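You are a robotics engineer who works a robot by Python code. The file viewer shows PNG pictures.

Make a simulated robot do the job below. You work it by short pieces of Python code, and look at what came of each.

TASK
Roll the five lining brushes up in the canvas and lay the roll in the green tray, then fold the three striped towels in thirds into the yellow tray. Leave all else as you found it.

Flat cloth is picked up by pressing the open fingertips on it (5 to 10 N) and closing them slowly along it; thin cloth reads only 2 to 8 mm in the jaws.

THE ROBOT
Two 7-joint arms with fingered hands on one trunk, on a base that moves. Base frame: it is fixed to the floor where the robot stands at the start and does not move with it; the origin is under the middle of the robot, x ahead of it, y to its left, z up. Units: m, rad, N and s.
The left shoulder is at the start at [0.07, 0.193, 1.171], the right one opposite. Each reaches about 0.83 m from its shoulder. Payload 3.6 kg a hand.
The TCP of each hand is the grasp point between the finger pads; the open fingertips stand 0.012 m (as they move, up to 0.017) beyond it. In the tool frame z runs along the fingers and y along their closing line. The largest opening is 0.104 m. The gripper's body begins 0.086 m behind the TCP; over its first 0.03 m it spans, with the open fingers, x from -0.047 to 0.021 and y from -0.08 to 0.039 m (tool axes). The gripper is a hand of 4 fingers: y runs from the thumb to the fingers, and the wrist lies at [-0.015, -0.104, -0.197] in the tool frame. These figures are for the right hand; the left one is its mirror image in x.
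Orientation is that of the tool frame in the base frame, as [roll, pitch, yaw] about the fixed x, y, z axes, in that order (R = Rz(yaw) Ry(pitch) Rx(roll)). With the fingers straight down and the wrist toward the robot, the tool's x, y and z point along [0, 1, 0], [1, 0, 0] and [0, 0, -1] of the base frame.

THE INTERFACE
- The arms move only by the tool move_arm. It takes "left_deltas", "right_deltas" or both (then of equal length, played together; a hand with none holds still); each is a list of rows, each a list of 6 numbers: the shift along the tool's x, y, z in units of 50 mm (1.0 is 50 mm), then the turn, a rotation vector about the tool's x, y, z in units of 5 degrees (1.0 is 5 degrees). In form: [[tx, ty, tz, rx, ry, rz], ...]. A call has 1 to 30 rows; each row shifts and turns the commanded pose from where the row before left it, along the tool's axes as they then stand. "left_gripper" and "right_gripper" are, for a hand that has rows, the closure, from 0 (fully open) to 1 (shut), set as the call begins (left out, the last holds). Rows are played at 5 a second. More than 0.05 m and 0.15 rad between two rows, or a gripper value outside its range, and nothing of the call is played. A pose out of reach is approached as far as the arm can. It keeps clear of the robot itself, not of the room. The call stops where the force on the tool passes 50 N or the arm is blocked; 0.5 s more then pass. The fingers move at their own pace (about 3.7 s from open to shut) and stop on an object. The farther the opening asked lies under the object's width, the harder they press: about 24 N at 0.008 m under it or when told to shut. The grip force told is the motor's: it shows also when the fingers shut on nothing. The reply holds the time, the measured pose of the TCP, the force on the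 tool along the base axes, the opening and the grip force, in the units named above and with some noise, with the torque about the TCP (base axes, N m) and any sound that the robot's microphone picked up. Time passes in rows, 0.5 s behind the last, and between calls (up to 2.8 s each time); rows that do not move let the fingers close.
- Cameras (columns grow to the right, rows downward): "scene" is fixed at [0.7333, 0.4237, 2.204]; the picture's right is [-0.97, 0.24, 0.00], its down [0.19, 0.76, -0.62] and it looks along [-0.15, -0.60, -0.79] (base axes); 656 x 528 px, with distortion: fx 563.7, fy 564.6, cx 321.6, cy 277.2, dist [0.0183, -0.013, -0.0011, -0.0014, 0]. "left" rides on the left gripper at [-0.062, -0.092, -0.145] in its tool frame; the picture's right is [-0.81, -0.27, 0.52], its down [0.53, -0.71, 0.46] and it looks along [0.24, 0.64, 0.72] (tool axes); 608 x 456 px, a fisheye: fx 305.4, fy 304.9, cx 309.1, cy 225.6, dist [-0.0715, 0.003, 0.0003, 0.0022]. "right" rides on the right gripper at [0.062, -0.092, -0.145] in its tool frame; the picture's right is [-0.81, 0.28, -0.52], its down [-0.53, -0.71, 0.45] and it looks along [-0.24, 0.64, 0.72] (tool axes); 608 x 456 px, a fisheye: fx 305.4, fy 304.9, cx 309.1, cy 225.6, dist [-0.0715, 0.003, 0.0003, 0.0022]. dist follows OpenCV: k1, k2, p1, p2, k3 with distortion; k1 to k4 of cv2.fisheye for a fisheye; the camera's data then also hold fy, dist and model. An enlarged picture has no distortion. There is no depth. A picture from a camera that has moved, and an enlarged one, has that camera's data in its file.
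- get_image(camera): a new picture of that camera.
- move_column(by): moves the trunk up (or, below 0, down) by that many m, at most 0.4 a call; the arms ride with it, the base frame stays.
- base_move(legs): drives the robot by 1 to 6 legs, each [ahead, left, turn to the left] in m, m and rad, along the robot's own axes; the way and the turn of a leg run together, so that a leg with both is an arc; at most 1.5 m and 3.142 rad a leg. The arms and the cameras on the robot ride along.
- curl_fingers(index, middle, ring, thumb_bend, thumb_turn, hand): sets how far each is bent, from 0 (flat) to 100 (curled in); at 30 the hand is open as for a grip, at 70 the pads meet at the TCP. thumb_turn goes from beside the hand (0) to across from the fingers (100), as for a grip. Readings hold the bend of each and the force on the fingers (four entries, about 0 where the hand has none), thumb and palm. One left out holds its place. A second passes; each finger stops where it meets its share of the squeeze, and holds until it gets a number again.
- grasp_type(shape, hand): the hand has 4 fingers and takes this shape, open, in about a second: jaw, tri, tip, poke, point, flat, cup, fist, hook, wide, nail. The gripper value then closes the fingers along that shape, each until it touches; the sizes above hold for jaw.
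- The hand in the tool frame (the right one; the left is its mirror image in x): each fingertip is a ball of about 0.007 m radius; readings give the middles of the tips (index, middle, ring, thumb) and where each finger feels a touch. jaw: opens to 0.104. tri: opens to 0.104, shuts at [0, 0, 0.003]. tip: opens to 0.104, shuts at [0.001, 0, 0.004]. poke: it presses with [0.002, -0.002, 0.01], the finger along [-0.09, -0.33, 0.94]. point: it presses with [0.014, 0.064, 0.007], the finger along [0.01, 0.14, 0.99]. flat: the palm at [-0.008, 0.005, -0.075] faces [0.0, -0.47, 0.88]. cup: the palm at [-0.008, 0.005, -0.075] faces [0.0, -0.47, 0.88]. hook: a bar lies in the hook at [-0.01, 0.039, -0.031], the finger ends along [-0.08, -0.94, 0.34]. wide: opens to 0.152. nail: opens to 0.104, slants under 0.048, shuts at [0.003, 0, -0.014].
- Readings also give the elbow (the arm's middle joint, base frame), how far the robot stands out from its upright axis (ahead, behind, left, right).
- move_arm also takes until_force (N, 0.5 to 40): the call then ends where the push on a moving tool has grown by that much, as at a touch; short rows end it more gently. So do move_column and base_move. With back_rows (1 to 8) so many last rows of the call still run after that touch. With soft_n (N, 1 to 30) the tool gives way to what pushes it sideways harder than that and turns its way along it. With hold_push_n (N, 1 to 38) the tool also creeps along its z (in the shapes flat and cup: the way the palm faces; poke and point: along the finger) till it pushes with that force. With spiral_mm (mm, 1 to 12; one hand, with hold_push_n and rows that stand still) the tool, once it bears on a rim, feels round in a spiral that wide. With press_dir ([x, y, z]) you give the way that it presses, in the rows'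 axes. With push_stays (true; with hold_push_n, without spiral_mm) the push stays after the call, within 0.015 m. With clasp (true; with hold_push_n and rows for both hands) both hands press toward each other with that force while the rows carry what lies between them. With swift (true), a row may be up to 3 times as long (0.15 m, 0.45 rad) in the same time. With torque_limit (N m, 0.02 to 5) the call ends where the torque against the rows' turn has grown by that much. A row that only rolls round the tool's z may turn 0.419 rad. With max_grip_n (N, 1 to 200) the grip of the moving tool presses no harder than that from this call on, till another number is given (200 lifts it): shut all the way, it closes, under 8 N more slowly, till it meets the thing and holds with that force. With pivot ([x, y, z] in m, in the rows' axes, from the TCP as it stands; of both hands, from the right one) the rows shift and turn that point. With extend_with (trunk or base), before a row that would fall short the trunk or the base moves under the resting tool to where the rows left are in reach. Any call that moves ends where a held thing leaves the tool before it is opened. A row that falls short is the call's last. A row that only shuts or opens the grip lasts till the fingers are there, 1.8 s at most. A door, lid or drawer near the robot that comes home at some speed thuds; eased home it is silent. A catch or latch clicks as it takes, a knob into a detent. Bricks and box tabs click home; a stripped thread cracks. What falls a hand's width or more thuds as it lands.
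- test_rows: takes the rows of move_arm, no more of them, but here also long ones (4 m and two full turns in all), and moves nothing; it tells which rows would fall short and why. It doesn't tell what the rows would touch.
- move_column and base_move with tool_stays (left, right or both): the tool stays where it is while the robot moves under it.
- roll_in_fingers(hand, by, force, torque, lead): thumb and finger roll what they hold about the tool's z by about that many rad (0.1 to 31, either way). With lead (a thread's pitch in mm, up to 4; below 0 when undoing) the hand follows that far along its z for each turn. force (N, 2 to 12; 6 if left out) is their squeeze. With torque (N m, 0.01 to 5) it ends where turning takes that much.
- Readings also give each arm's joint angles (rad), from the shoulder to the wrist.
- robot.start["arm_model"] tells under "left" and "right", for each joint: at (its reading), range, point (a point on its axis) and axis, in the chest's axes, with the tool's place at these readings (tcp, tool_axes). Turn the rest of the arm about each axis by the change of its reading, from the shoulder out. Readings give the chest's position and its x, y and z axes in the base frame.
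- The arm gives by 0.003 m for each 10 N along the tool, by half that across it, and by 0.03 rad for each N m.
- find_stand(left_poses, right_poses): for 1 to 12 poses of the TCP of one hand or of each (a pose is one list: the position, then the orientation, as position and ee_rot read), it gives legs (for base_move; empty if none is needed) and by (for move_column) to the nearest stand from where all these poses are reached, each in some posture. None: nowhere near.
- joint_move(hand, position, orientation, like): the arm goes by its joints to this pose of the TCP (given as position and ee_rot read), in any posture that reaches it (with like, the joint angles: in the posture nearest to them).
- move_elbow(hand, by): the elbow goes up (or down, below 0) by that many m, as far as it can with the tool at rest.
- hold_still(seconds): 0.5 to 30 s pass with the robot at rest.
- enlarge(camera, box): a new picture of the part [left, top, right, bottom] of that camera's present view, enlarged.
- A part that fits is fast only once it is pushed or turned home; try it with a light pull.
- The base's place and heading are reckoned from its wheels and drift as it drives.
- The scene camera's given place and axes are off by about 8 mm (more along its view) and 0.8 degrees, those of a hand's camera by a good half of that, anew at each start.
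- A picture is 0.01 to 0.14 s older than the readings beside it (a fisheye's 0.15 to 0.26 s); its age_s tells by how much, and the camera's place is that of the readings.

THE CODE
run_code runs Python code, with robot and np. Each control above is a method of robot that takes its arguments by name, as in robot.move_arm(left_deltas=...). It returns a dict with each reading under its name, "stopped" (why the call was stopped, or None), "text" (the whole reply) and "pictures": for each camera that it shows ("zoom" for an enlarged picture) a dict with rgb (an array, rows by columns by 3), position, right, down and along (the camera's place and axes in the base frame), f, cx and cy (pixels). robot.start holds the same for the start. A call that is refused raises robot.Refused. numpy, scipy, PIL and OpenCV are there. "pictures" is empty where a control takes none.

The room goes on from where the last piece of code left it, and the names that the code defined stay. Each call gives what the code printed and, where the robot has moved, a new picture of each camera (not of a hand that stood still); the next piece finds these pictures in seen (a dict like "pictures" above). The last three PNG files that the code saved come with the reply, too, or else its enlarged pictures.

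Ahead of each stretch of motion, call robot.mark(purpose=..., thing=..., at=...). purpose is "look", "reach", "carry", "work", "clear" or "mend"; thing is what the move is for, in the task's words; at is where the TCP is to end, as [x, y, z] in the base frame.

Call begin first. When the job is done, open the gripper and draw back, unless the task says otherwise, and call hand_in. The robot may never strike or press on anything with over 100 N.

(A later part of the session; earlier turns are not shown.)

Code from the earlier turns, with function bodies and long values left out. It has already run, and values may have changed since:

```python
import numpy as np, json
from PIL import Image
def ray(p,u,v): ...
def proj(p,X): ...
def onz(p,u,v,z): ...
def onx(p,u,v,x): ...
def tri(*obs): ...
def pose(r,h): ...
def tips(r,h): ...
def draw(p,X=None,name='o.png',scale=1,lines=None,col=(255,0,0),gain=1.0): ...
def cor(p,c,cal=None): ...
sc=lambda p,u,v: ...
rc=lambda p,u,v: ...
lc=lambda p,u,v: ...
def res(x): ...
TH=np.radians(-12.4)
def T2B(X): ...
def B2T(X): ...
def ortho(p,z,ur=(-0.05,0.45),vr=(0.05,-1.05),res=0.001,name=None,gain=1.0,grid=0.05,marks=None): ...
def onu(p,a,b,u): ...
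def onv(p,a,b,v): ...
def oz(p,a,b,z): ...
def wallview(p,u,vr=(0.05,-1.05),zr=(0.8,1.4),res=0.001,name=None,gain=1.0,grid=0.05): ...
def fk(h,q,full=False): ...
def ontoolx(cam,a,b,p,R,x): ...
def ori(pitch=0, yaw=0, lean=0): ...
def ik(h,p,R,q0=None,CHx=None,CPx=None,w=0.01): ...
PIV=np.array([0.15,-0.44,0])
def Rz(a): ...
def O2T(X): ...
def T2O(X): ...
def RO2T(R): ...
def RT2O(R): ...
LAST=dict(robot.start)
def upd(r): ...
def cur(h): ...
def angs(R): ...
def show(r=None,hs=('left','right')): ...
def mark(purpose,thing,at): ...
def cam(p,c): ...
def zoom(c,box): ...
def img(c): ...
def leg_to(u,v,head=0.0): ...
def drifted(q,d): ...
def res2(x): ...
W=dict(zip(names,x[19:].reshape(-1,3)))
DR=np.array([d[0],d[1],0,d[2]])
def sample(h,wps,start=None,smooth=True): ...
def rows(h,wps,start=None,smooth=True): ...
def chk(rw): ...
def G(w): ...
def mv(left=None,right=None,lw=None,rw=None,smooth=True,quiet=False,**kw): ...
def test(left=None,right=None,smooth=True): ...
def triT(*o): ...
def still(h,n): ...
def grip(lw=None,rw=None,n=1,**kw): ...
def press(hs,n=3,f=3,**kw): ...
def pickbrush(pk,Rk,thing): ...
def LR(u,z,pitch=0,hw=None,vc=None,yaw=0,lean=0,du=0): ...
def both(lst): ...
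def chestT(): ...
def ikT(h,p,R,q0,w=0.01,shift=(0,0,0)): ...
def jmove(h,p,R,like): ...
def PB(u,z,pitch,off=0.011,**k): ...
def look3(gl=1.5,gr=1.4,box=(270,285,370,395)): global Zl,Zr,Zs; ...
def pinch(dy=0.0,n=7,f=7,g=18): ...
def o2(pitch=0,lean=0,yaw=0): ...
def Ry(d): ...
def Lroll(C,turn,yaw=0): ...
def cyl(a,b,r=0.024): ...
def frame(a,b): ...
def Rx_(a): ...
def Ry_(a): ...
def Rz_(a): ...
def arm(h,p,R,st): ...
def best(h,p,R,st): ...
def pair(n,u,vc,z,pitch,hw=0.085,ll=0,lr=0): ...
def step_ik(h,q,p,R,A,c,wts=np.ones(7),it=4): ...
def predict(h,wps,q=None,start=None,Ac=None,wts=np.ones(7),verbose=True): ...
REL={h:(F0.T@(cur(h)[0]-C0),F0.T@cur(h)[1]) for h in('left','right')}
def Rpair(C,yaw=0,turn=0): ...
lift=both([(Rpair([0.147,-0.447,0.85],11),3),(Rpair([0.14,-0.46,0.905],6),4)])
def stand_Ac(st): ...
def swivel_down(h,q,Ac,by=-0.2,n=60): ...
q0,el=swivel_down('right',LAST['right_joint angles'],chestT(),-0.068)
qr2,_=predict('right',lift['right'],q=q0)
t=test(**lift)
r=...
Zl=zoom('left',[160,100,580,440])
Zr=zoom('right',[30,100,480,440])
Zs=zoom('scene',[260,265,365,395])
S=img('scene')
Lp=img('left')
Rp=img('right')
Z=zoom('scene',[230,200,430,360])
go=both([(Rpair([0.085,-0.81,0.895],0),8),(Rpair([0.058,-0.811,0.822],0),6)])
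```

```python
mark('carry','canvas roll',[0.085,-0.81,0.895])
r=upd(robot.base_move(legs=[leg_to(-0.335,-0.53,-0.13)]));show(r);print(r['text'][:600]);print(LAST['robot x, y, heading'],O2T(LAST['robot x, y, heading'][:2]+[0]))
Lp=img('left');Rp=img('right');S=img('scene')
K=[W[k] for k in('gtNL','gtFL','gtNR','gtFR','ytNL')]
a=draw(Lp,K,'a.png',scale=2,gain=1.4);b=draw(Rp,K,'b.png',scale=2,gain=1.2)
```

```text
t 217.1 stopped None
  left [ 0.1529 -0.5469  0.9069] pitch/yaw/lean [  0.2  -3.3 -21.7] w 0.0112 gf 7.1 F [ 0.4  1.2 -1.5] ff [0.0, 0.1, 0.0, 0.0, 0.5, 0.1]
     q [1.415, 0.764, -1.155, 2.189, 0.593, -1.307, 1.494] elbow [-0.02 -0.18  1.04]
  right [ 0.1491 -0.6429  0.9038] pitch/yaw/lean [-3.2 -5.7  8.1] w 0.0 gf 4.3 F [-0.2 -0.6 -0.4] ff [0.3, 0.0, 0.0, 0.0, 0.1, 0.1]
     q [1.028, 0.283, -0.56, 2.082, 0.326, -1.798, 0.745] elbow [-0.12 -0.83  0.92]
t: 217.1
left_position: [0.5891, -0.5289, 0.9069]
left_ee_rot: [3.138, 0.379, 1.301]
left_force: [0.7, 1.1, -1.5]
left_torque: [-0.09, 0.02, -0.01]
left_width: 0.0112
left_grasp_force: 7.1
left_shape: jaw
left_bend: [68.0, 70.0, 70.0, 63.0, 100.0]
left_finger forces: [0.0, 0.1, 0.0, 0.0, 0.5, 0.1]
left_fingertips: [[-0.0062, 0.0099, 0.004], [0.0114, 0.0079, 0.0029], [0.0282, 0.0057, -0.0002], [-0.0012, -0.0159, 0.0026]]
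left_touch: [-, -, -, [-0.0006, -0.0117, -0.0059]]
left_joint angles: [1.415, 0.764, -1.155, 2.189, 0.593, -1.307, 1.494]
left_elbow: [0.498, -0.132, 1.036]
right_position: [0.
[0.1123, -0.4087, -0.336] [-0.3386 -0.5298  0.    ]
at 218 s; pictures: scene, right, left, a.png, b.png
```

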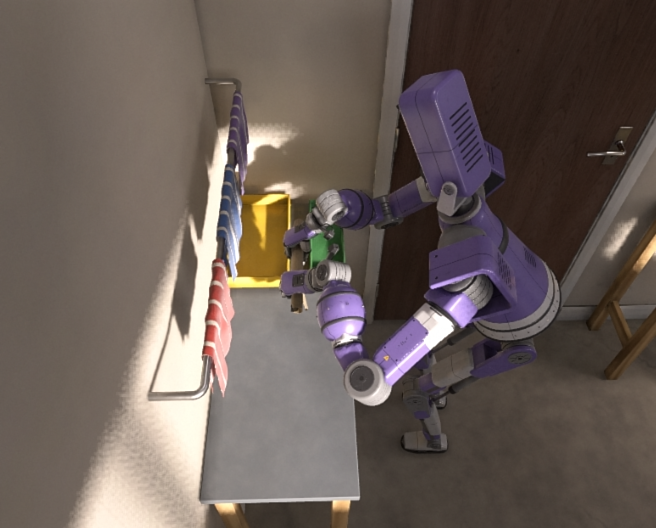

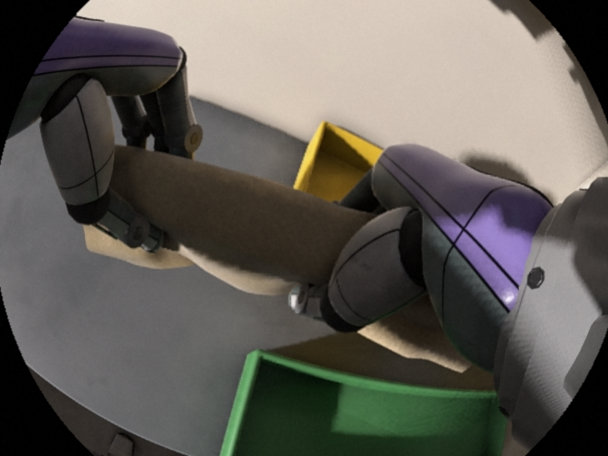

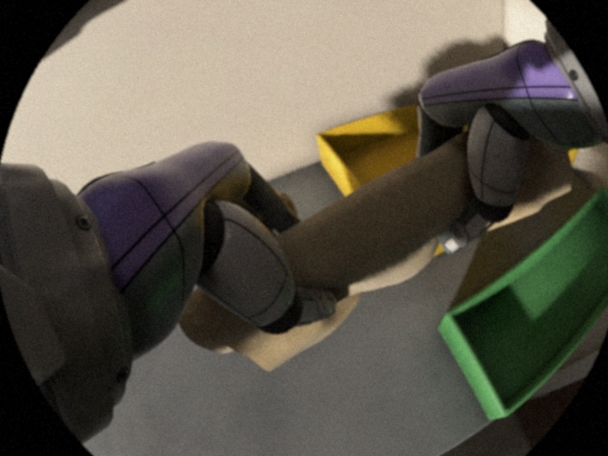

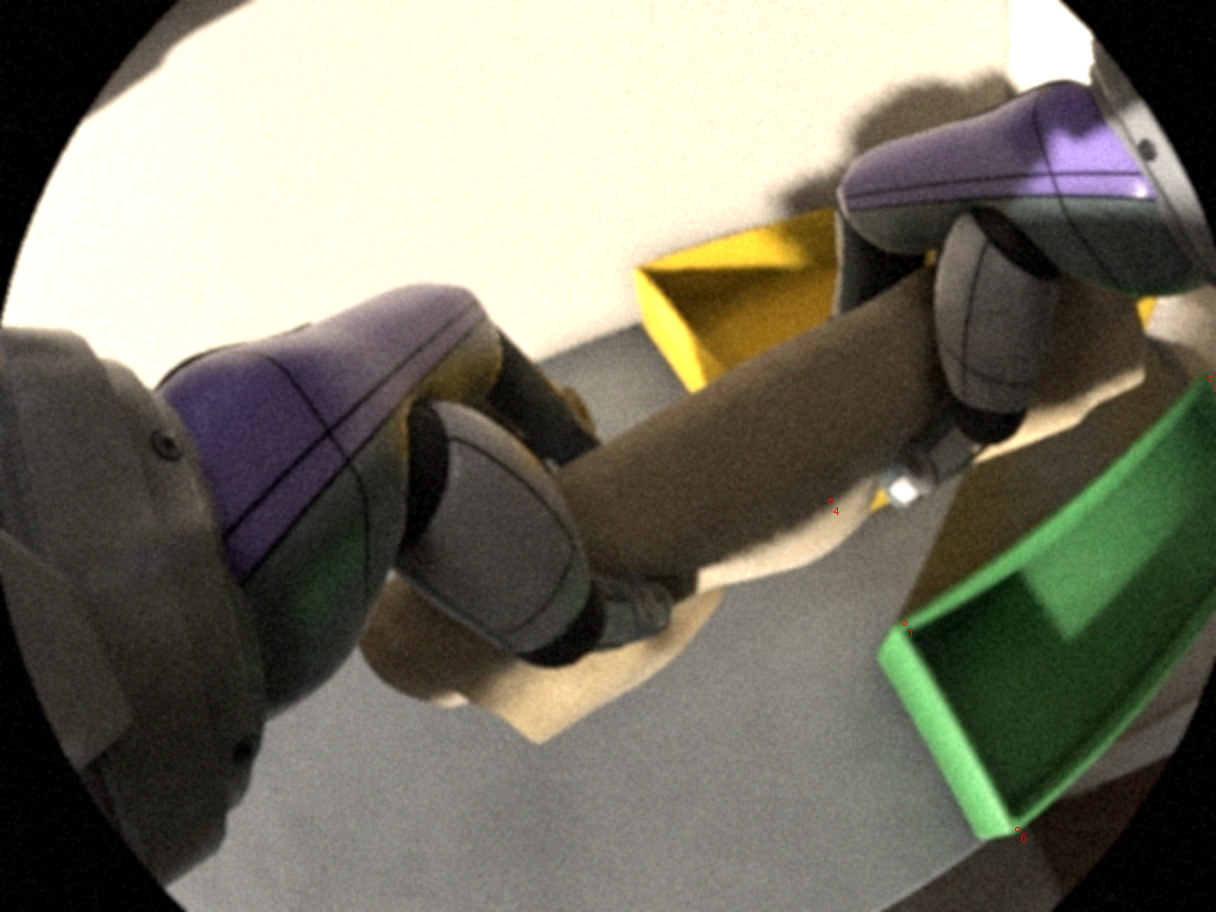

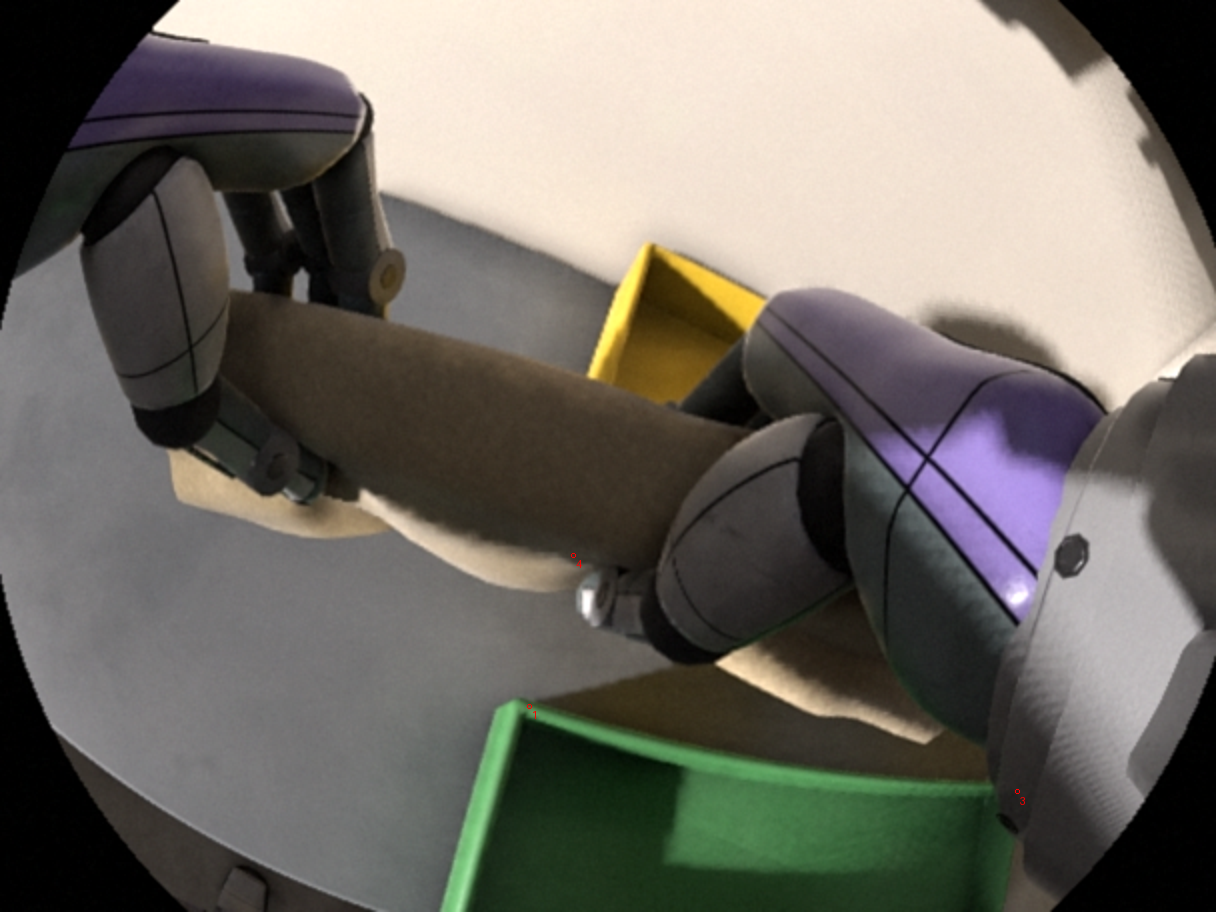

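```python
h2=lambda x,y:((x+0.5)/2-0.5,(y+0.5)/2-0.5)
print('gtFL',triT((Lp,*h2(897,627)),(Rp,*h2(517,700))),oz(Lp,*h2(897,627),0.833),oz(Rp,*h2(517,700),0.833))
print('gtNL',oz(Lp,*h2(1008,833),0.832))
print('ytFL',triT((Lp,*h2(637,266)),(Rp,*h2(651,243))),oz(Lp,*h2(637,266),0.842),oz(Rp,*h2(651,243),0.842))
ortho(Lp,0.833,ur=(-0.05,0.42),vr=(-0.5,-1.05),res=0.0006,name='a.png',gain=1.4,marks=[B2T(k) for k in K])
ortho(Rp,0.833,ur=(-0.05,0.42),vr=(-0.5,-1.05),res=0.0006,name='b.png',gain=1.2,marks=[B2T(k) for k in K])
Z=zoom('scene',[220,180,380,310]);ortho(Z,0.833,ur=(-0.05,0.42),vr=(-0.5,-1.05),res=0.0006,name='c.png',gain=1.2,marks=[B2T(k) for k in K])
```

```text
gtFL (array([ 0.1132, -0.6378,  0.8383]), [0.0003, 0.0003]) [ 0.1142 -0.6402  0.833 ] [ 0.1145 -0.6388  0.833 ]
gtNL [ 0.0069 -0.6399  0.832 ]
ytFL (array([ 0.3818, -0.6302,  0.8498]), [0.0005, 0.0005]) [ 0.3927 -0.6333  0.842 ] [ 0.3942 -0.6315  0.842 ]
at 220 s; pictures: a.png, b.png, c.png
```

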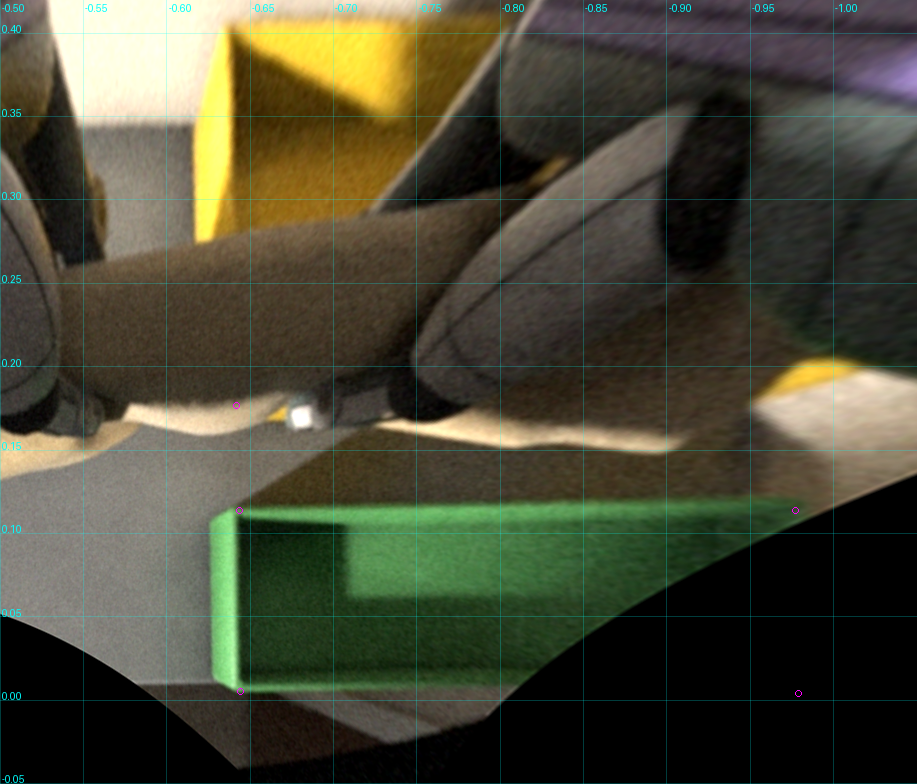

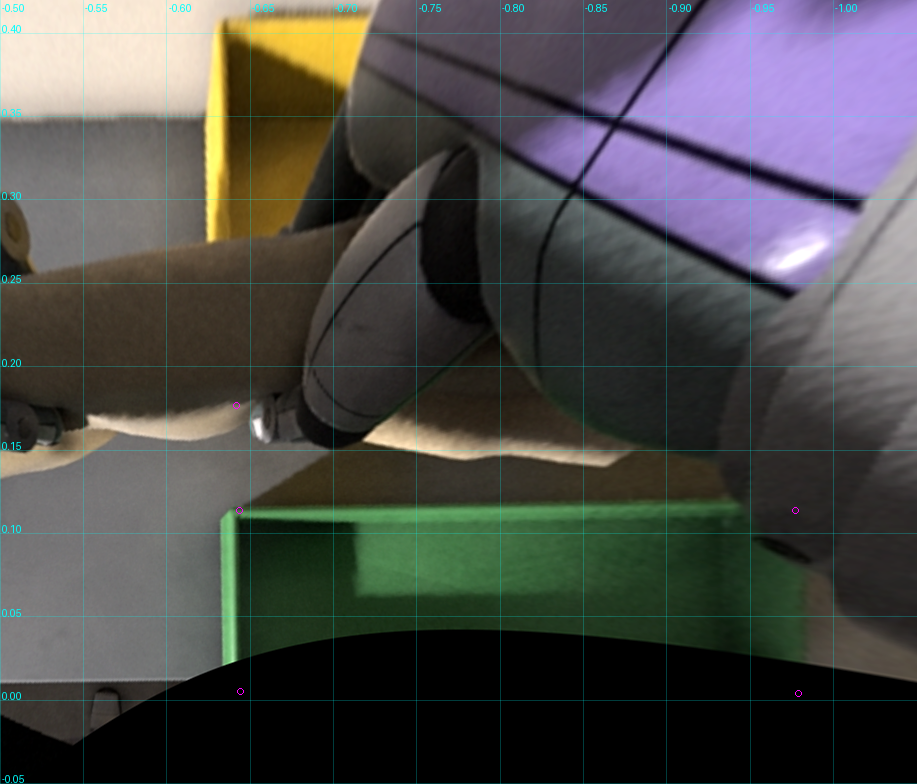

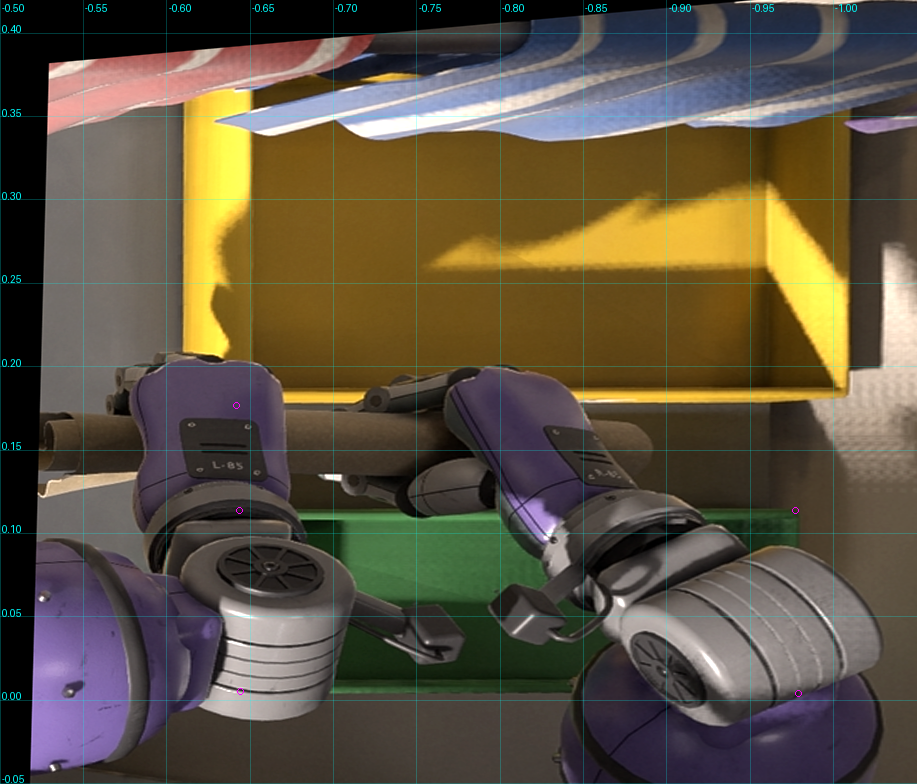

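```python
def fixdrift(P,d,t):
    global DR
    P=np.array([P[0],P[1],0.]);tt=Rz(d)@(PIV+DR[:3]-P)+P+np.array([t[0],t[1],0])-PIV
    DR=np.r_[tt,DR[3]+d];print(DR)
fixdrift((0.114,-0.64),-0.017,(0.0,-0.004))
show();print(O2T(LAST['robot x, y, heading'][:2]+[0]),LAST['robot x, y, heading'][2]-TH+DR[3])
Lp=img('left');Rp=img('right')
ortho(Lp,0.833,ur=(-0.05,0.42),vr=(-0.4,-1.05),res=0.0006,name='a.png',gain=1.4,marks=[B2T(k) for k in K])
# roll ends, by scene zoom at the roll's height
Z=zoom('scene',[260,220,360,325]);ortho(Z,0.925,ur=(0.0,0.3),vr=(-0.42,-0.85),res=0.0005,name='b.png',gain=1.4,marks=[cur('left')[0],cur('right')[0]])
go=both([(Rpair([0.085,-0.81,0.895],0),8),(Rpair([0.058,-0.811,0.822],0),6)])
for h in('left','right'): predict(h,go[h])
t_=test(**go)
print('tail L',triT((Lp,*h2(540,742)),(Rp,*h2(178,498))),'tail R',triT((Lp,*h2(1143,378)),(Rp,*h2(930,742))))
```

```text
[ 0.0113 -0.0144  0.     -0.0211]
t 217.1 stopped None
  left [ 0.1544 -0.5516  0.9069] pitch/yaw/lean [  0.2  -4.3 -21.7] w 0.0112 gf 7.1 F [ 0.4  1.2 -1.5] ff [0.0, 0.1, 0.0, 0.0, 0.5, 0.1]
     q [1.415, 0.764, -1.155, 2.189, 0.593, -1.307, 1.494] elbow [-0.01 -0.18  1.04]
  right [ 0.1491 -0.6475  0.9038] pitch/yaw/lean [-3.2 -6.7  8.1] w 0.0 gf 4.3 F [-0.2 -0.6 -0.4] ff [0.3, 0.0, 0.0, 0.0, 0.1, 0.1]
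     q [1.028, 0.283, -0.56, 2.082, 0.326, -1.798, 0.745] elbow [-0.13 -0.83  0.92]
[-0.3366 -0.5262  0.    ] -0.14069767717764542
left q [ 1.33  0.13 -1.47  1.88  0.17 -1.53  1.82] elbow [-0.004 -0.367  0.966] min v -0.374 min z 0.966 maxerr 0.000 min margin [1.51 0.52 1.09 0.34 2.33 0.37 1.18]
right q [ 0.4   0.68  0.01  2.18  0.67 -1.36  0.37] elbow [-0.31  -0.924  0.929] min v -0.940 min z 0.925 maxerr 0.000 min margin [1.56 0.77 2.09 0.29 2.1  0.23 2.3 ]
L (14, 0.038, 0.005)
R (14, 0.0378, 0.005)
every row is in reach
left fingertips at the last pose, as now bent (base frame): [[0.468, -0.707, 0.822], [0.468, -0.691, 0.816], [0.468, -0.673, 0.812], [0.442, -0.695, 0.821]]
right fingertips at the last pose, as now bent (base frame): [[0.447, -0.787, 0.818], [0.437, -0.802, 0.816], [0.432, -0.817, 0.816], [0.43, -0.789, 0.82]]
tail L (array([ 0.1217, -0.5042,  0.8721]), [0.0003, 0.0003]) tail R (array([ 0.1127, -0.7655,  0.9215]), [0.0003, 0.0003])
at 224 s; pictures: scene, a.png, b.png
```

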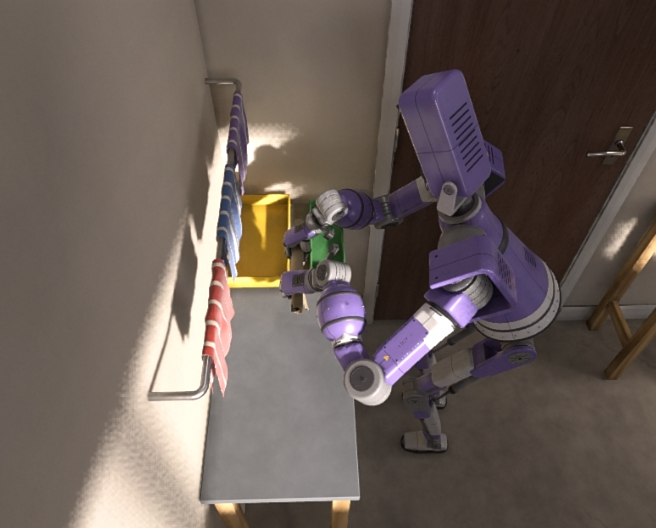

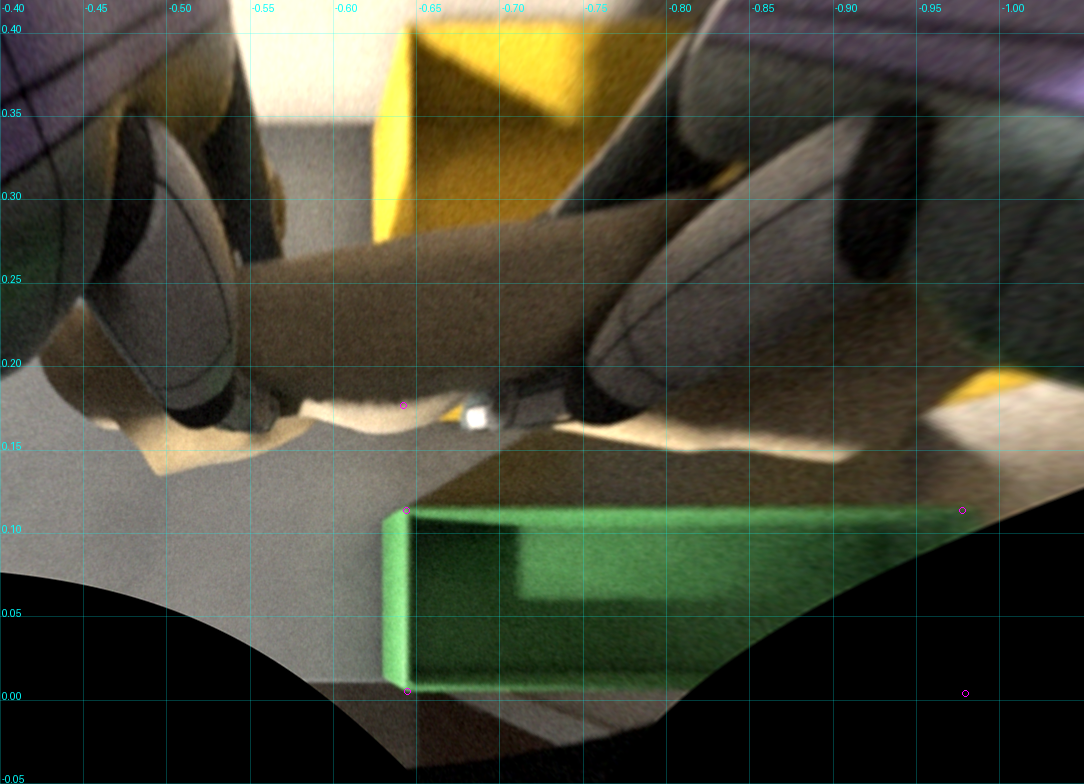

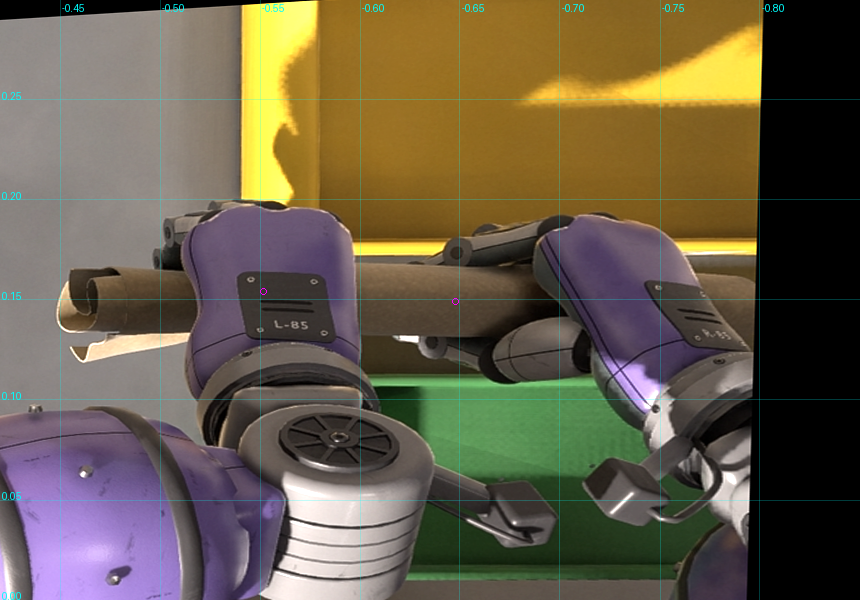

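```python
go=both([(Rpair([0.095,-0.785,0.897],-1.5),7),(Rpair([0.074,-0.806,0.842],-1.5),5)])
t_=test(**go)
if 'every row' in t_['text']:
    mark('carry','canvas roll',Rpair([0.058,-0.806,0.823],-1.5)[1][0])
    mv(**go)
    Lp=img('left');Rp=img('right')
    Z=zoom('scene',[280,180,380,300]);Image.fromarray(Z['rgb']).save('a.png')
```

```text
L (12, 0.0352, 0.002)
R (12, 0.0351, 0.002)
every row is in reach
left fingertips at the last pose, as now bent (base frame): [[0.486, -0.706, 0.842], [0.487, -0.69, 0.836], [0.487, -0.672, 0.833], [0.46, -0.693, 0.841]]
right fingertips at the last pose, as now bent (base frame): [[0.464, -0.785, 0.838], [0.453, -0.8, 0.836], [0.447, -0.815, 0.836], [0.446, -0.787, 0.84]]
t 227.2 stopped None
  left [ 0.077  -0.7372  0.844 ] pitch/yaw/lean [  0.1  -3.8 -21.7] w 0.0096 gf 0.5 F [ 0.9 -0.4 -1.6] ff [0.1, 0.1, 0.0, 0.0, 0.0, 0.0]
     q [1.361, 0.162, -1.417, 1.899, 0.232, -1.511, 1.751] elbow [ 0.   -0.36  0.98]
  right [ 0.0736 -0.8337  0.8407] pitch/yaw/lean [-3.  -6.   8.1] w 0.0 gf 4.3 F [-0.5  0.5 -0.5] ff [0.2, 0.1, 0.0, 0.0, 0.0, 0.0]
     q [0.506, 0.677, -0.033, 2.182, 0.66, -1.436, 0.431] elbow [-0.29 -0.93  0.93]
at 227 s; pictures: scene, right, left, a.png
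```

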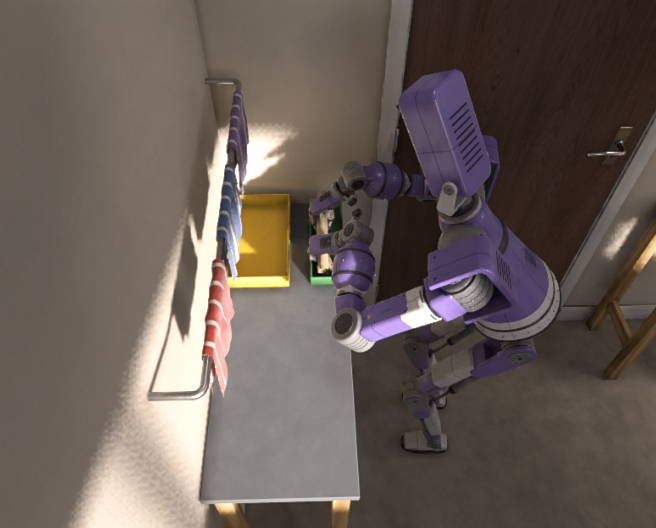

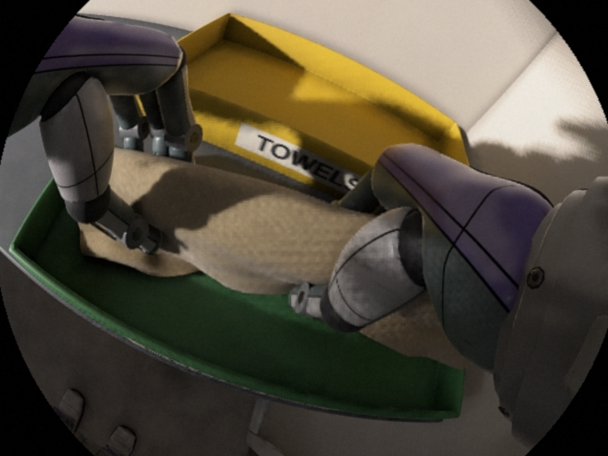

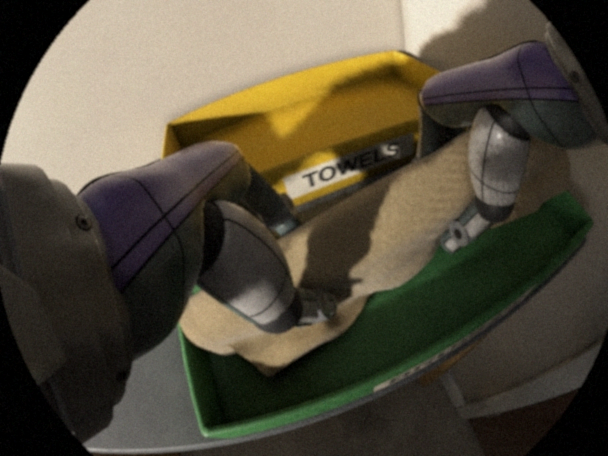

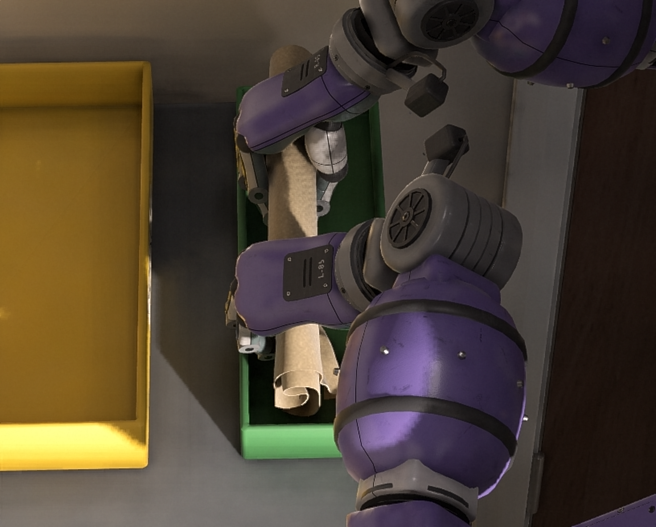

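```python
Z=zoom('scene',[305,245,355,295]);
ln=[T2B(np.array([[0.006,-0.644,0.833],[0.114,-0.644,0.833],[0.114,-0.978,0.833],[0.005,-0.978,0.833]]))]
draw(Z,None,'a.png',lines=ln,gain=1.2,scale=1.5)
ZL=zoom('left',[130,240,370,420]);draw(ZL,None,'b.png',gain=1.8,scale=1.5,lines=ln)
ZR=zoom('right',[330,260,530,430]);draw(ZR,None,'c.png',gain=2.0,scale=1.5,lines=ln)
print(Z['rgb'].shape,ZL['rgb'].shape,ZR['rgb'].shape)
```

```text
(527, 656, 3) (608, 608, 3) (608, 608, 3)
at 227 s; pictures: a.png, b.png, c.png
```

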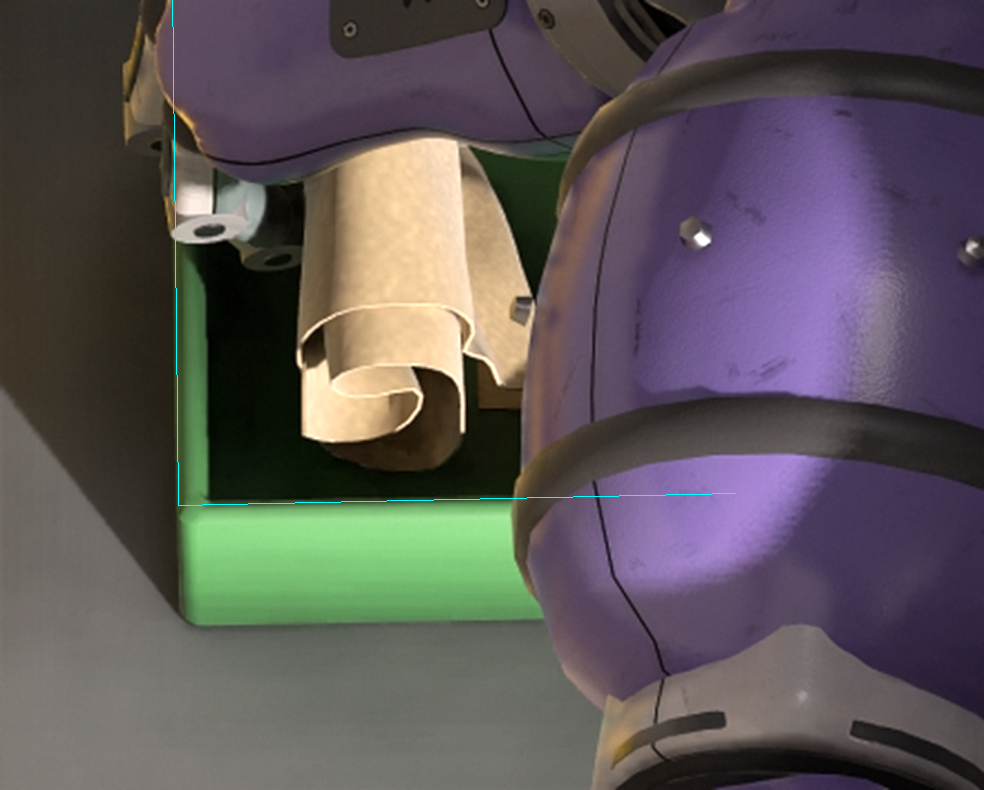

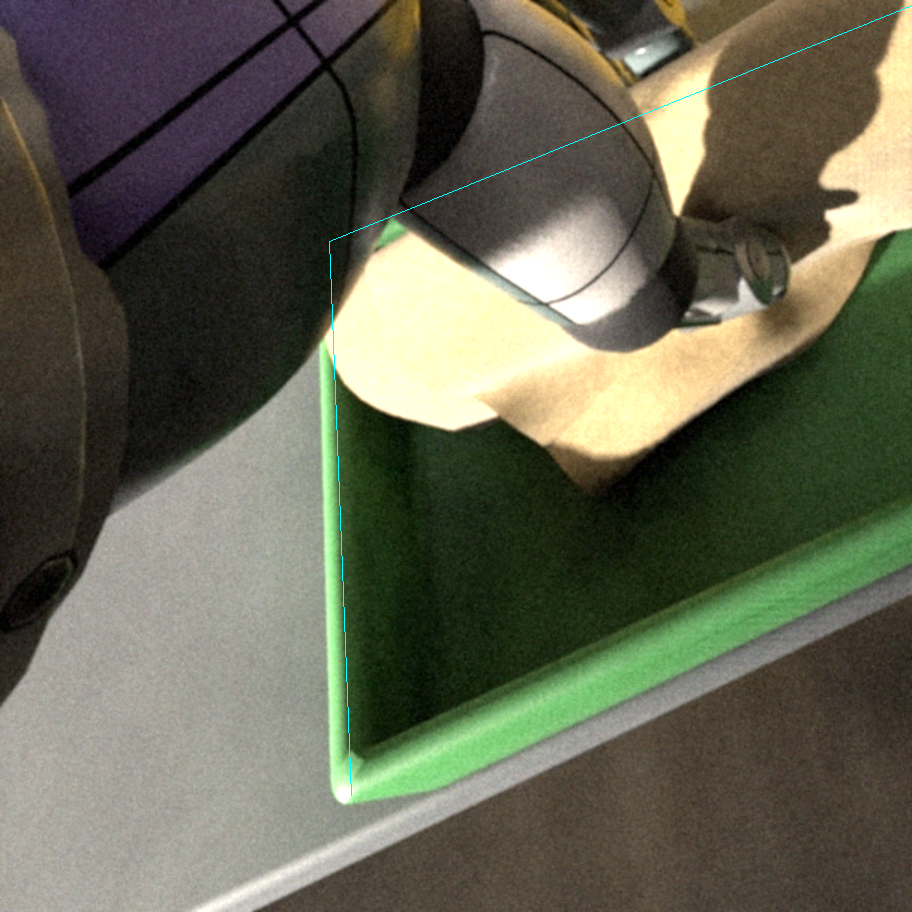

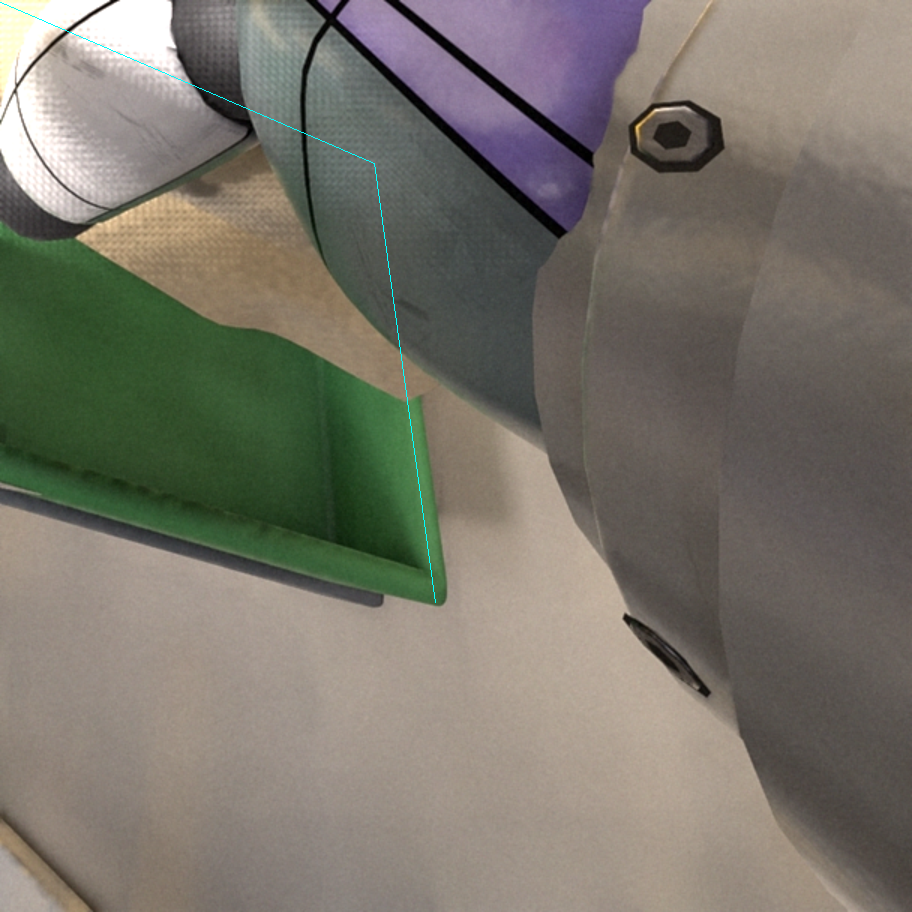

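```python
go=both([(Rpair([0.068,-0.812,0.831],-1.5),2),(Rpair([0.055,-0.812,0.8225],-1.5),2)])
mv(**go,until_force=5)
Z=zoom('scene',[280,180,380,300]);Image.fromarray(Z['rgb']).save('a.png')
for h in('left','right'): print(h,O2T(tips(LAST,h)).round(3))
```

```text
t 229.3 stopped stopped in row 4 (left hand): the force on the tool changed by as much as was asked; the commanded pose now lies on the row's line, as far along as the tool got
  left [ 0.059  -0.7429  0.8265] pitch/yaw/lean [ -0.4  -3.1 -21.6] w 0.0096 gf 1.0 F [0.4 0.8 0.8] ff [0.0, 0.1, 0.9, 0.0, 0.0, 0.0]
     q [1.314, 0.136, -1.447, 1.887, 0.18, -1.52, 1.778] elbow [-0.01 -0.37  0.96]
  right [ 0.0539 -0.8385  0.8221] pitch/yaw/lean [-2.6 -6.   8.1] w 0.0 gf 4.5 F [ 0.5 -0.9 -0.8] ff [0.2, 0.0, 0.0, 0.0, 0.0, 0.0]
     q [0.384, 0.682, 0.014, 2.206, 0.649, -1.358, 0.407] elbow [-0.32 -0.92  0.93]
left [[ 0.069 -0.752  0.825]
 [ 0.067 -0.734  0.819]
 [ 0.065 -0.718  0.816]
 [ 0.041 -0.743  0.824]]
right [[ 0.06  -0.833  0.819]
 [ 0.054 -0.849  0.816]
 [ 0.051 -0.864  0.817]
 [ 0.045 -0.838  0.821]]
at 230 s; pictures: scene, right, left, a.png
```

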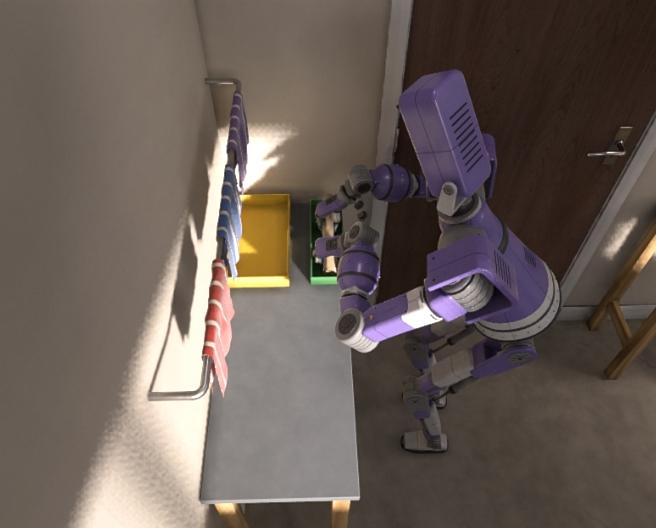

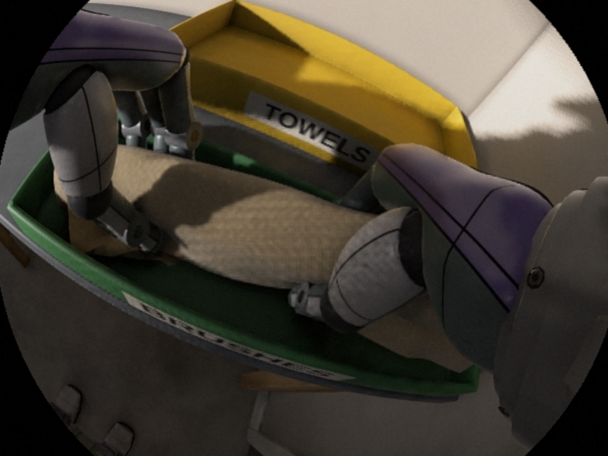

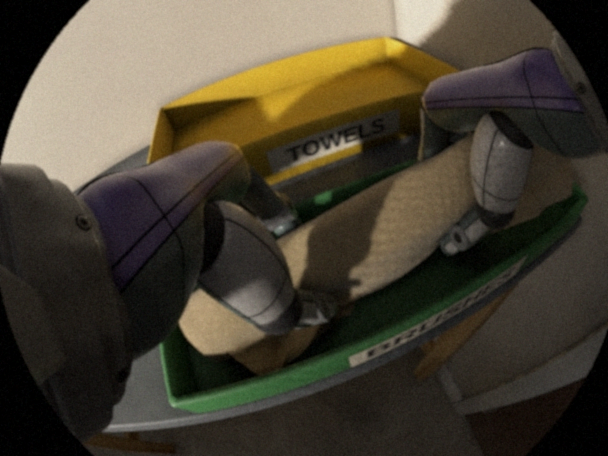

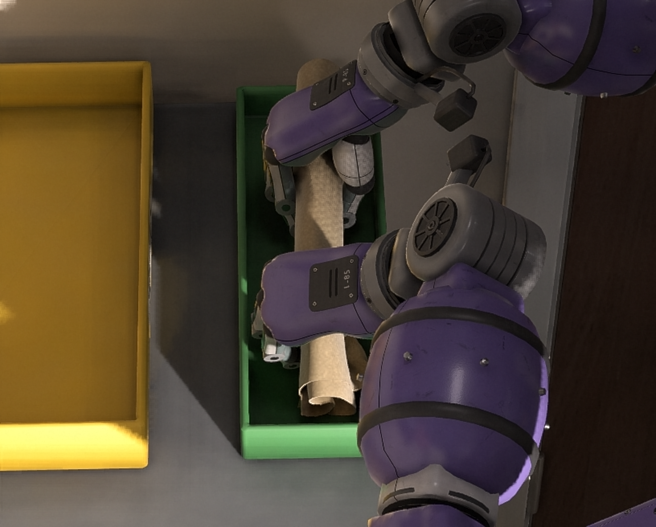

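```python
pl,Rl=cur('left');pr,Rr=cur('right')
mark('clear','canvas roll',pr+[0,0,0.09])
mv(left=[(pl+[0,0,0.002],Rl,2),(pl+[0,0,0.002],Rl,4)],right=[(pr+[0.002,0,0.001],Rr,2),(pr+[0.002,0,0.001],Rr,4)],lw=0.045,rw=0.045,max_grip_n=18)
Z=zoom('scene',[280,180,380,300]);Image.fromarray(Z['rgb']).save('a.png')
for h in('left','right'): print(h,O2T(tips(LAST,h)).round(3))
```

```text
t 231.1 stopped None
  left [ 0.0589 -0.7427  0.8267] pitch/yaw/lean [ -0.4  -3.  -21.7] w 0.0448 gf 0.1 F [ 0.2  0.  -1.3] ff [0.1, 0.8, 0.0, 0.0, 0.3, 0.1]
     q [1.312, 0.136, -1.445, 1.888, 0.178, -1.522, 1.778] elbow [-0.01 -0.37  0.96]
  right [ 0.0561 -0.8383  0.8232] pitch/yaw/lean [-2.6 -6.   8.1] w 0.0448 gf 0.0 F [-0.1  0.2  0.5] ff [0.1, 0.2, 0.1, 0.0, 1.1, 0.0]
     q [0.396, 0.682, 0.009, 2.201, 0.649, -1.363, 0.408] elbow [-0.31 -0.93  0.93]
left [[ 0.087 -0.752  0.824]
 [ 0.09  -0.736  0.819]
 [ 0.092 -0.719  0.816]
 [ 0.029 -0.743  0.825]]
right [[ 0.086 -0.834  0.819]
 [ 0.084 -0.852  0.817]
 [ 0.083 -0.868  0.817]
 [ 0.026 -0.835  0.821]]
at 231 s; pictures: scene, right, left, a.png
```

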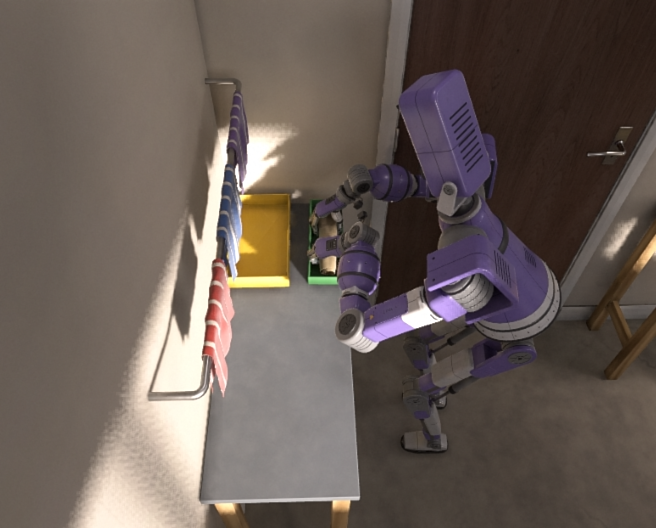

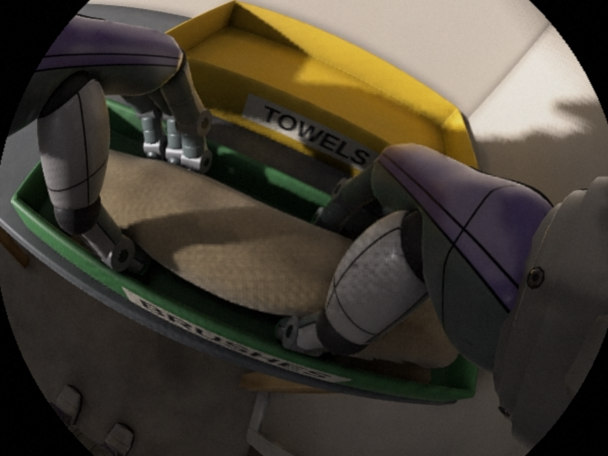

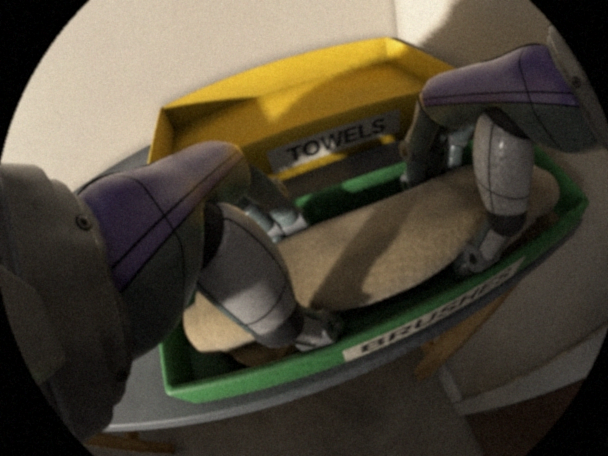

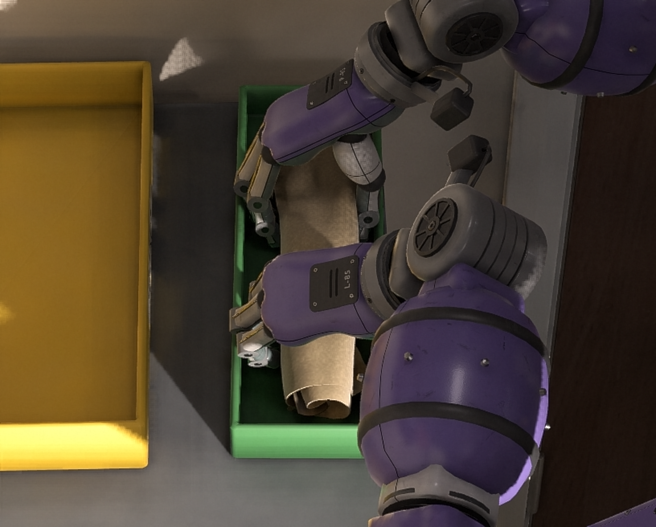

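```python
pl,Rl=cur('left');pr,Rr=cur('right')
L=[(pl+[0,0,0.025],Rl,3),(pl+[0.02,0.02,0.085],ori(8,-2,-15),3)]
R_=[(pr+[0,0,0.025],Rr,3),(pr+[0.02,0.0,0.085],ori(8,-4,5),3)]
qL,_=predict('left',L);qR,_=predict('right',R_)
VC=-0.4975;HW=0.085
nxt=both([(LR(0.15,1.0,55,vc=-0.66),8),(LR(0.22,1.10,135),11)])
predict('left',nxt['left'],q=qL,start=L[-1][:2]);predict('right',nxt['right'],q=qR,start=R_[-1][:2])
t_=test(left=L,right=R_)
if 'every row' in t_['text']:
    mv(left=L,right=R_)
    Z=zoom('scene',[280,180,380,300]);Image.fromarray(Z['rgb']).save('a.png')
```

```text
left q [ 1.47  0.08 -1.4   2.    0.21 -1.84  1.73] elbow [ 0.021 -0.388  1.003] min v -0.388 min z 0.965 maxerr 0.000 min margin [1.5  0.48 1.13 0.51 2.65 0.17 1.23]
right q [ 0.48  0.72  0.07  2.36  0.64 -1.43  0.45] elbow [-0.293 -0.939  0.939] min v -0.939 min z 0.930 maxerr 0.000 min margin [1.55 1.09 2.5  0.15 2.17 0.57 2.55]
left q [ 1.21  0.67 -1.22  1.44 -2.08 -1.77  2.28] elbow [-0.036 -0.202  0.984] min v -0.377 min z 0.900 maxerr 0.000 min margin [1.4  0.47 1.03 0.24 0.79 0.03 0.72]
right q [ 0.91 -0.39 -0.04  1.07 -0.33  1.46 -0.08] elbow [-0.131 -0.63   0.923] min v -0.930 min z 0.859 maxerr 0.000 min margin [1.49 0.01 2.38 0.03 2.3  0.55 2.55]
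L (6, 0.028, 0.064)
R (6, 0.0263, 0.064)
every row is in reach
left fingertips at the last pose, as now bent (base frame): [[0.509, -0.695, 0.913], [0.514, -0.679, 0.909], [0.518, -0.662, 0.909], [0.453, -0.678, 0.905]]
right fingertips at the last pose, as now bent (base frame): [[0.488, -0.797, 0.909], [0.483, -0.813, 0.907], [0.478, -0.83, 0.909], [0.428, -0.785, 0.901]]
t 236.0 stopped None
  left [ 0.0789 -0.7229  0.9126] pitch/yaw/lean [  8.   -2.  -15.2] w 0.0432 gf 0.1 F [ 0.2  0.  -0.9] ff [0.1, 0.0, 0.1, 0.0, 0.0, 0.0]
     q [1.461, 0.079, -1.386, 2.004, 0.199, -1.836, 1.719] elbow [ 0.02 -0.39  1.  ]
  right [ 0.0764 -0.8385  0.9084] pitch/yaw/lean [ 8.  -3.9  4.6] w 0.0464 gf 0.1 F [-0.6  0.2  0.3] ff [0.0, 0.1, 0.1, 0.0, 0.1, 0.1]
     q [0.485, 0.728, 0.061, 2.365, 0.637, -1.426, 0.456] elbow [-0.29 -0.94  0.94]
at 236 s; pictures: scene, right, left, a.png
```

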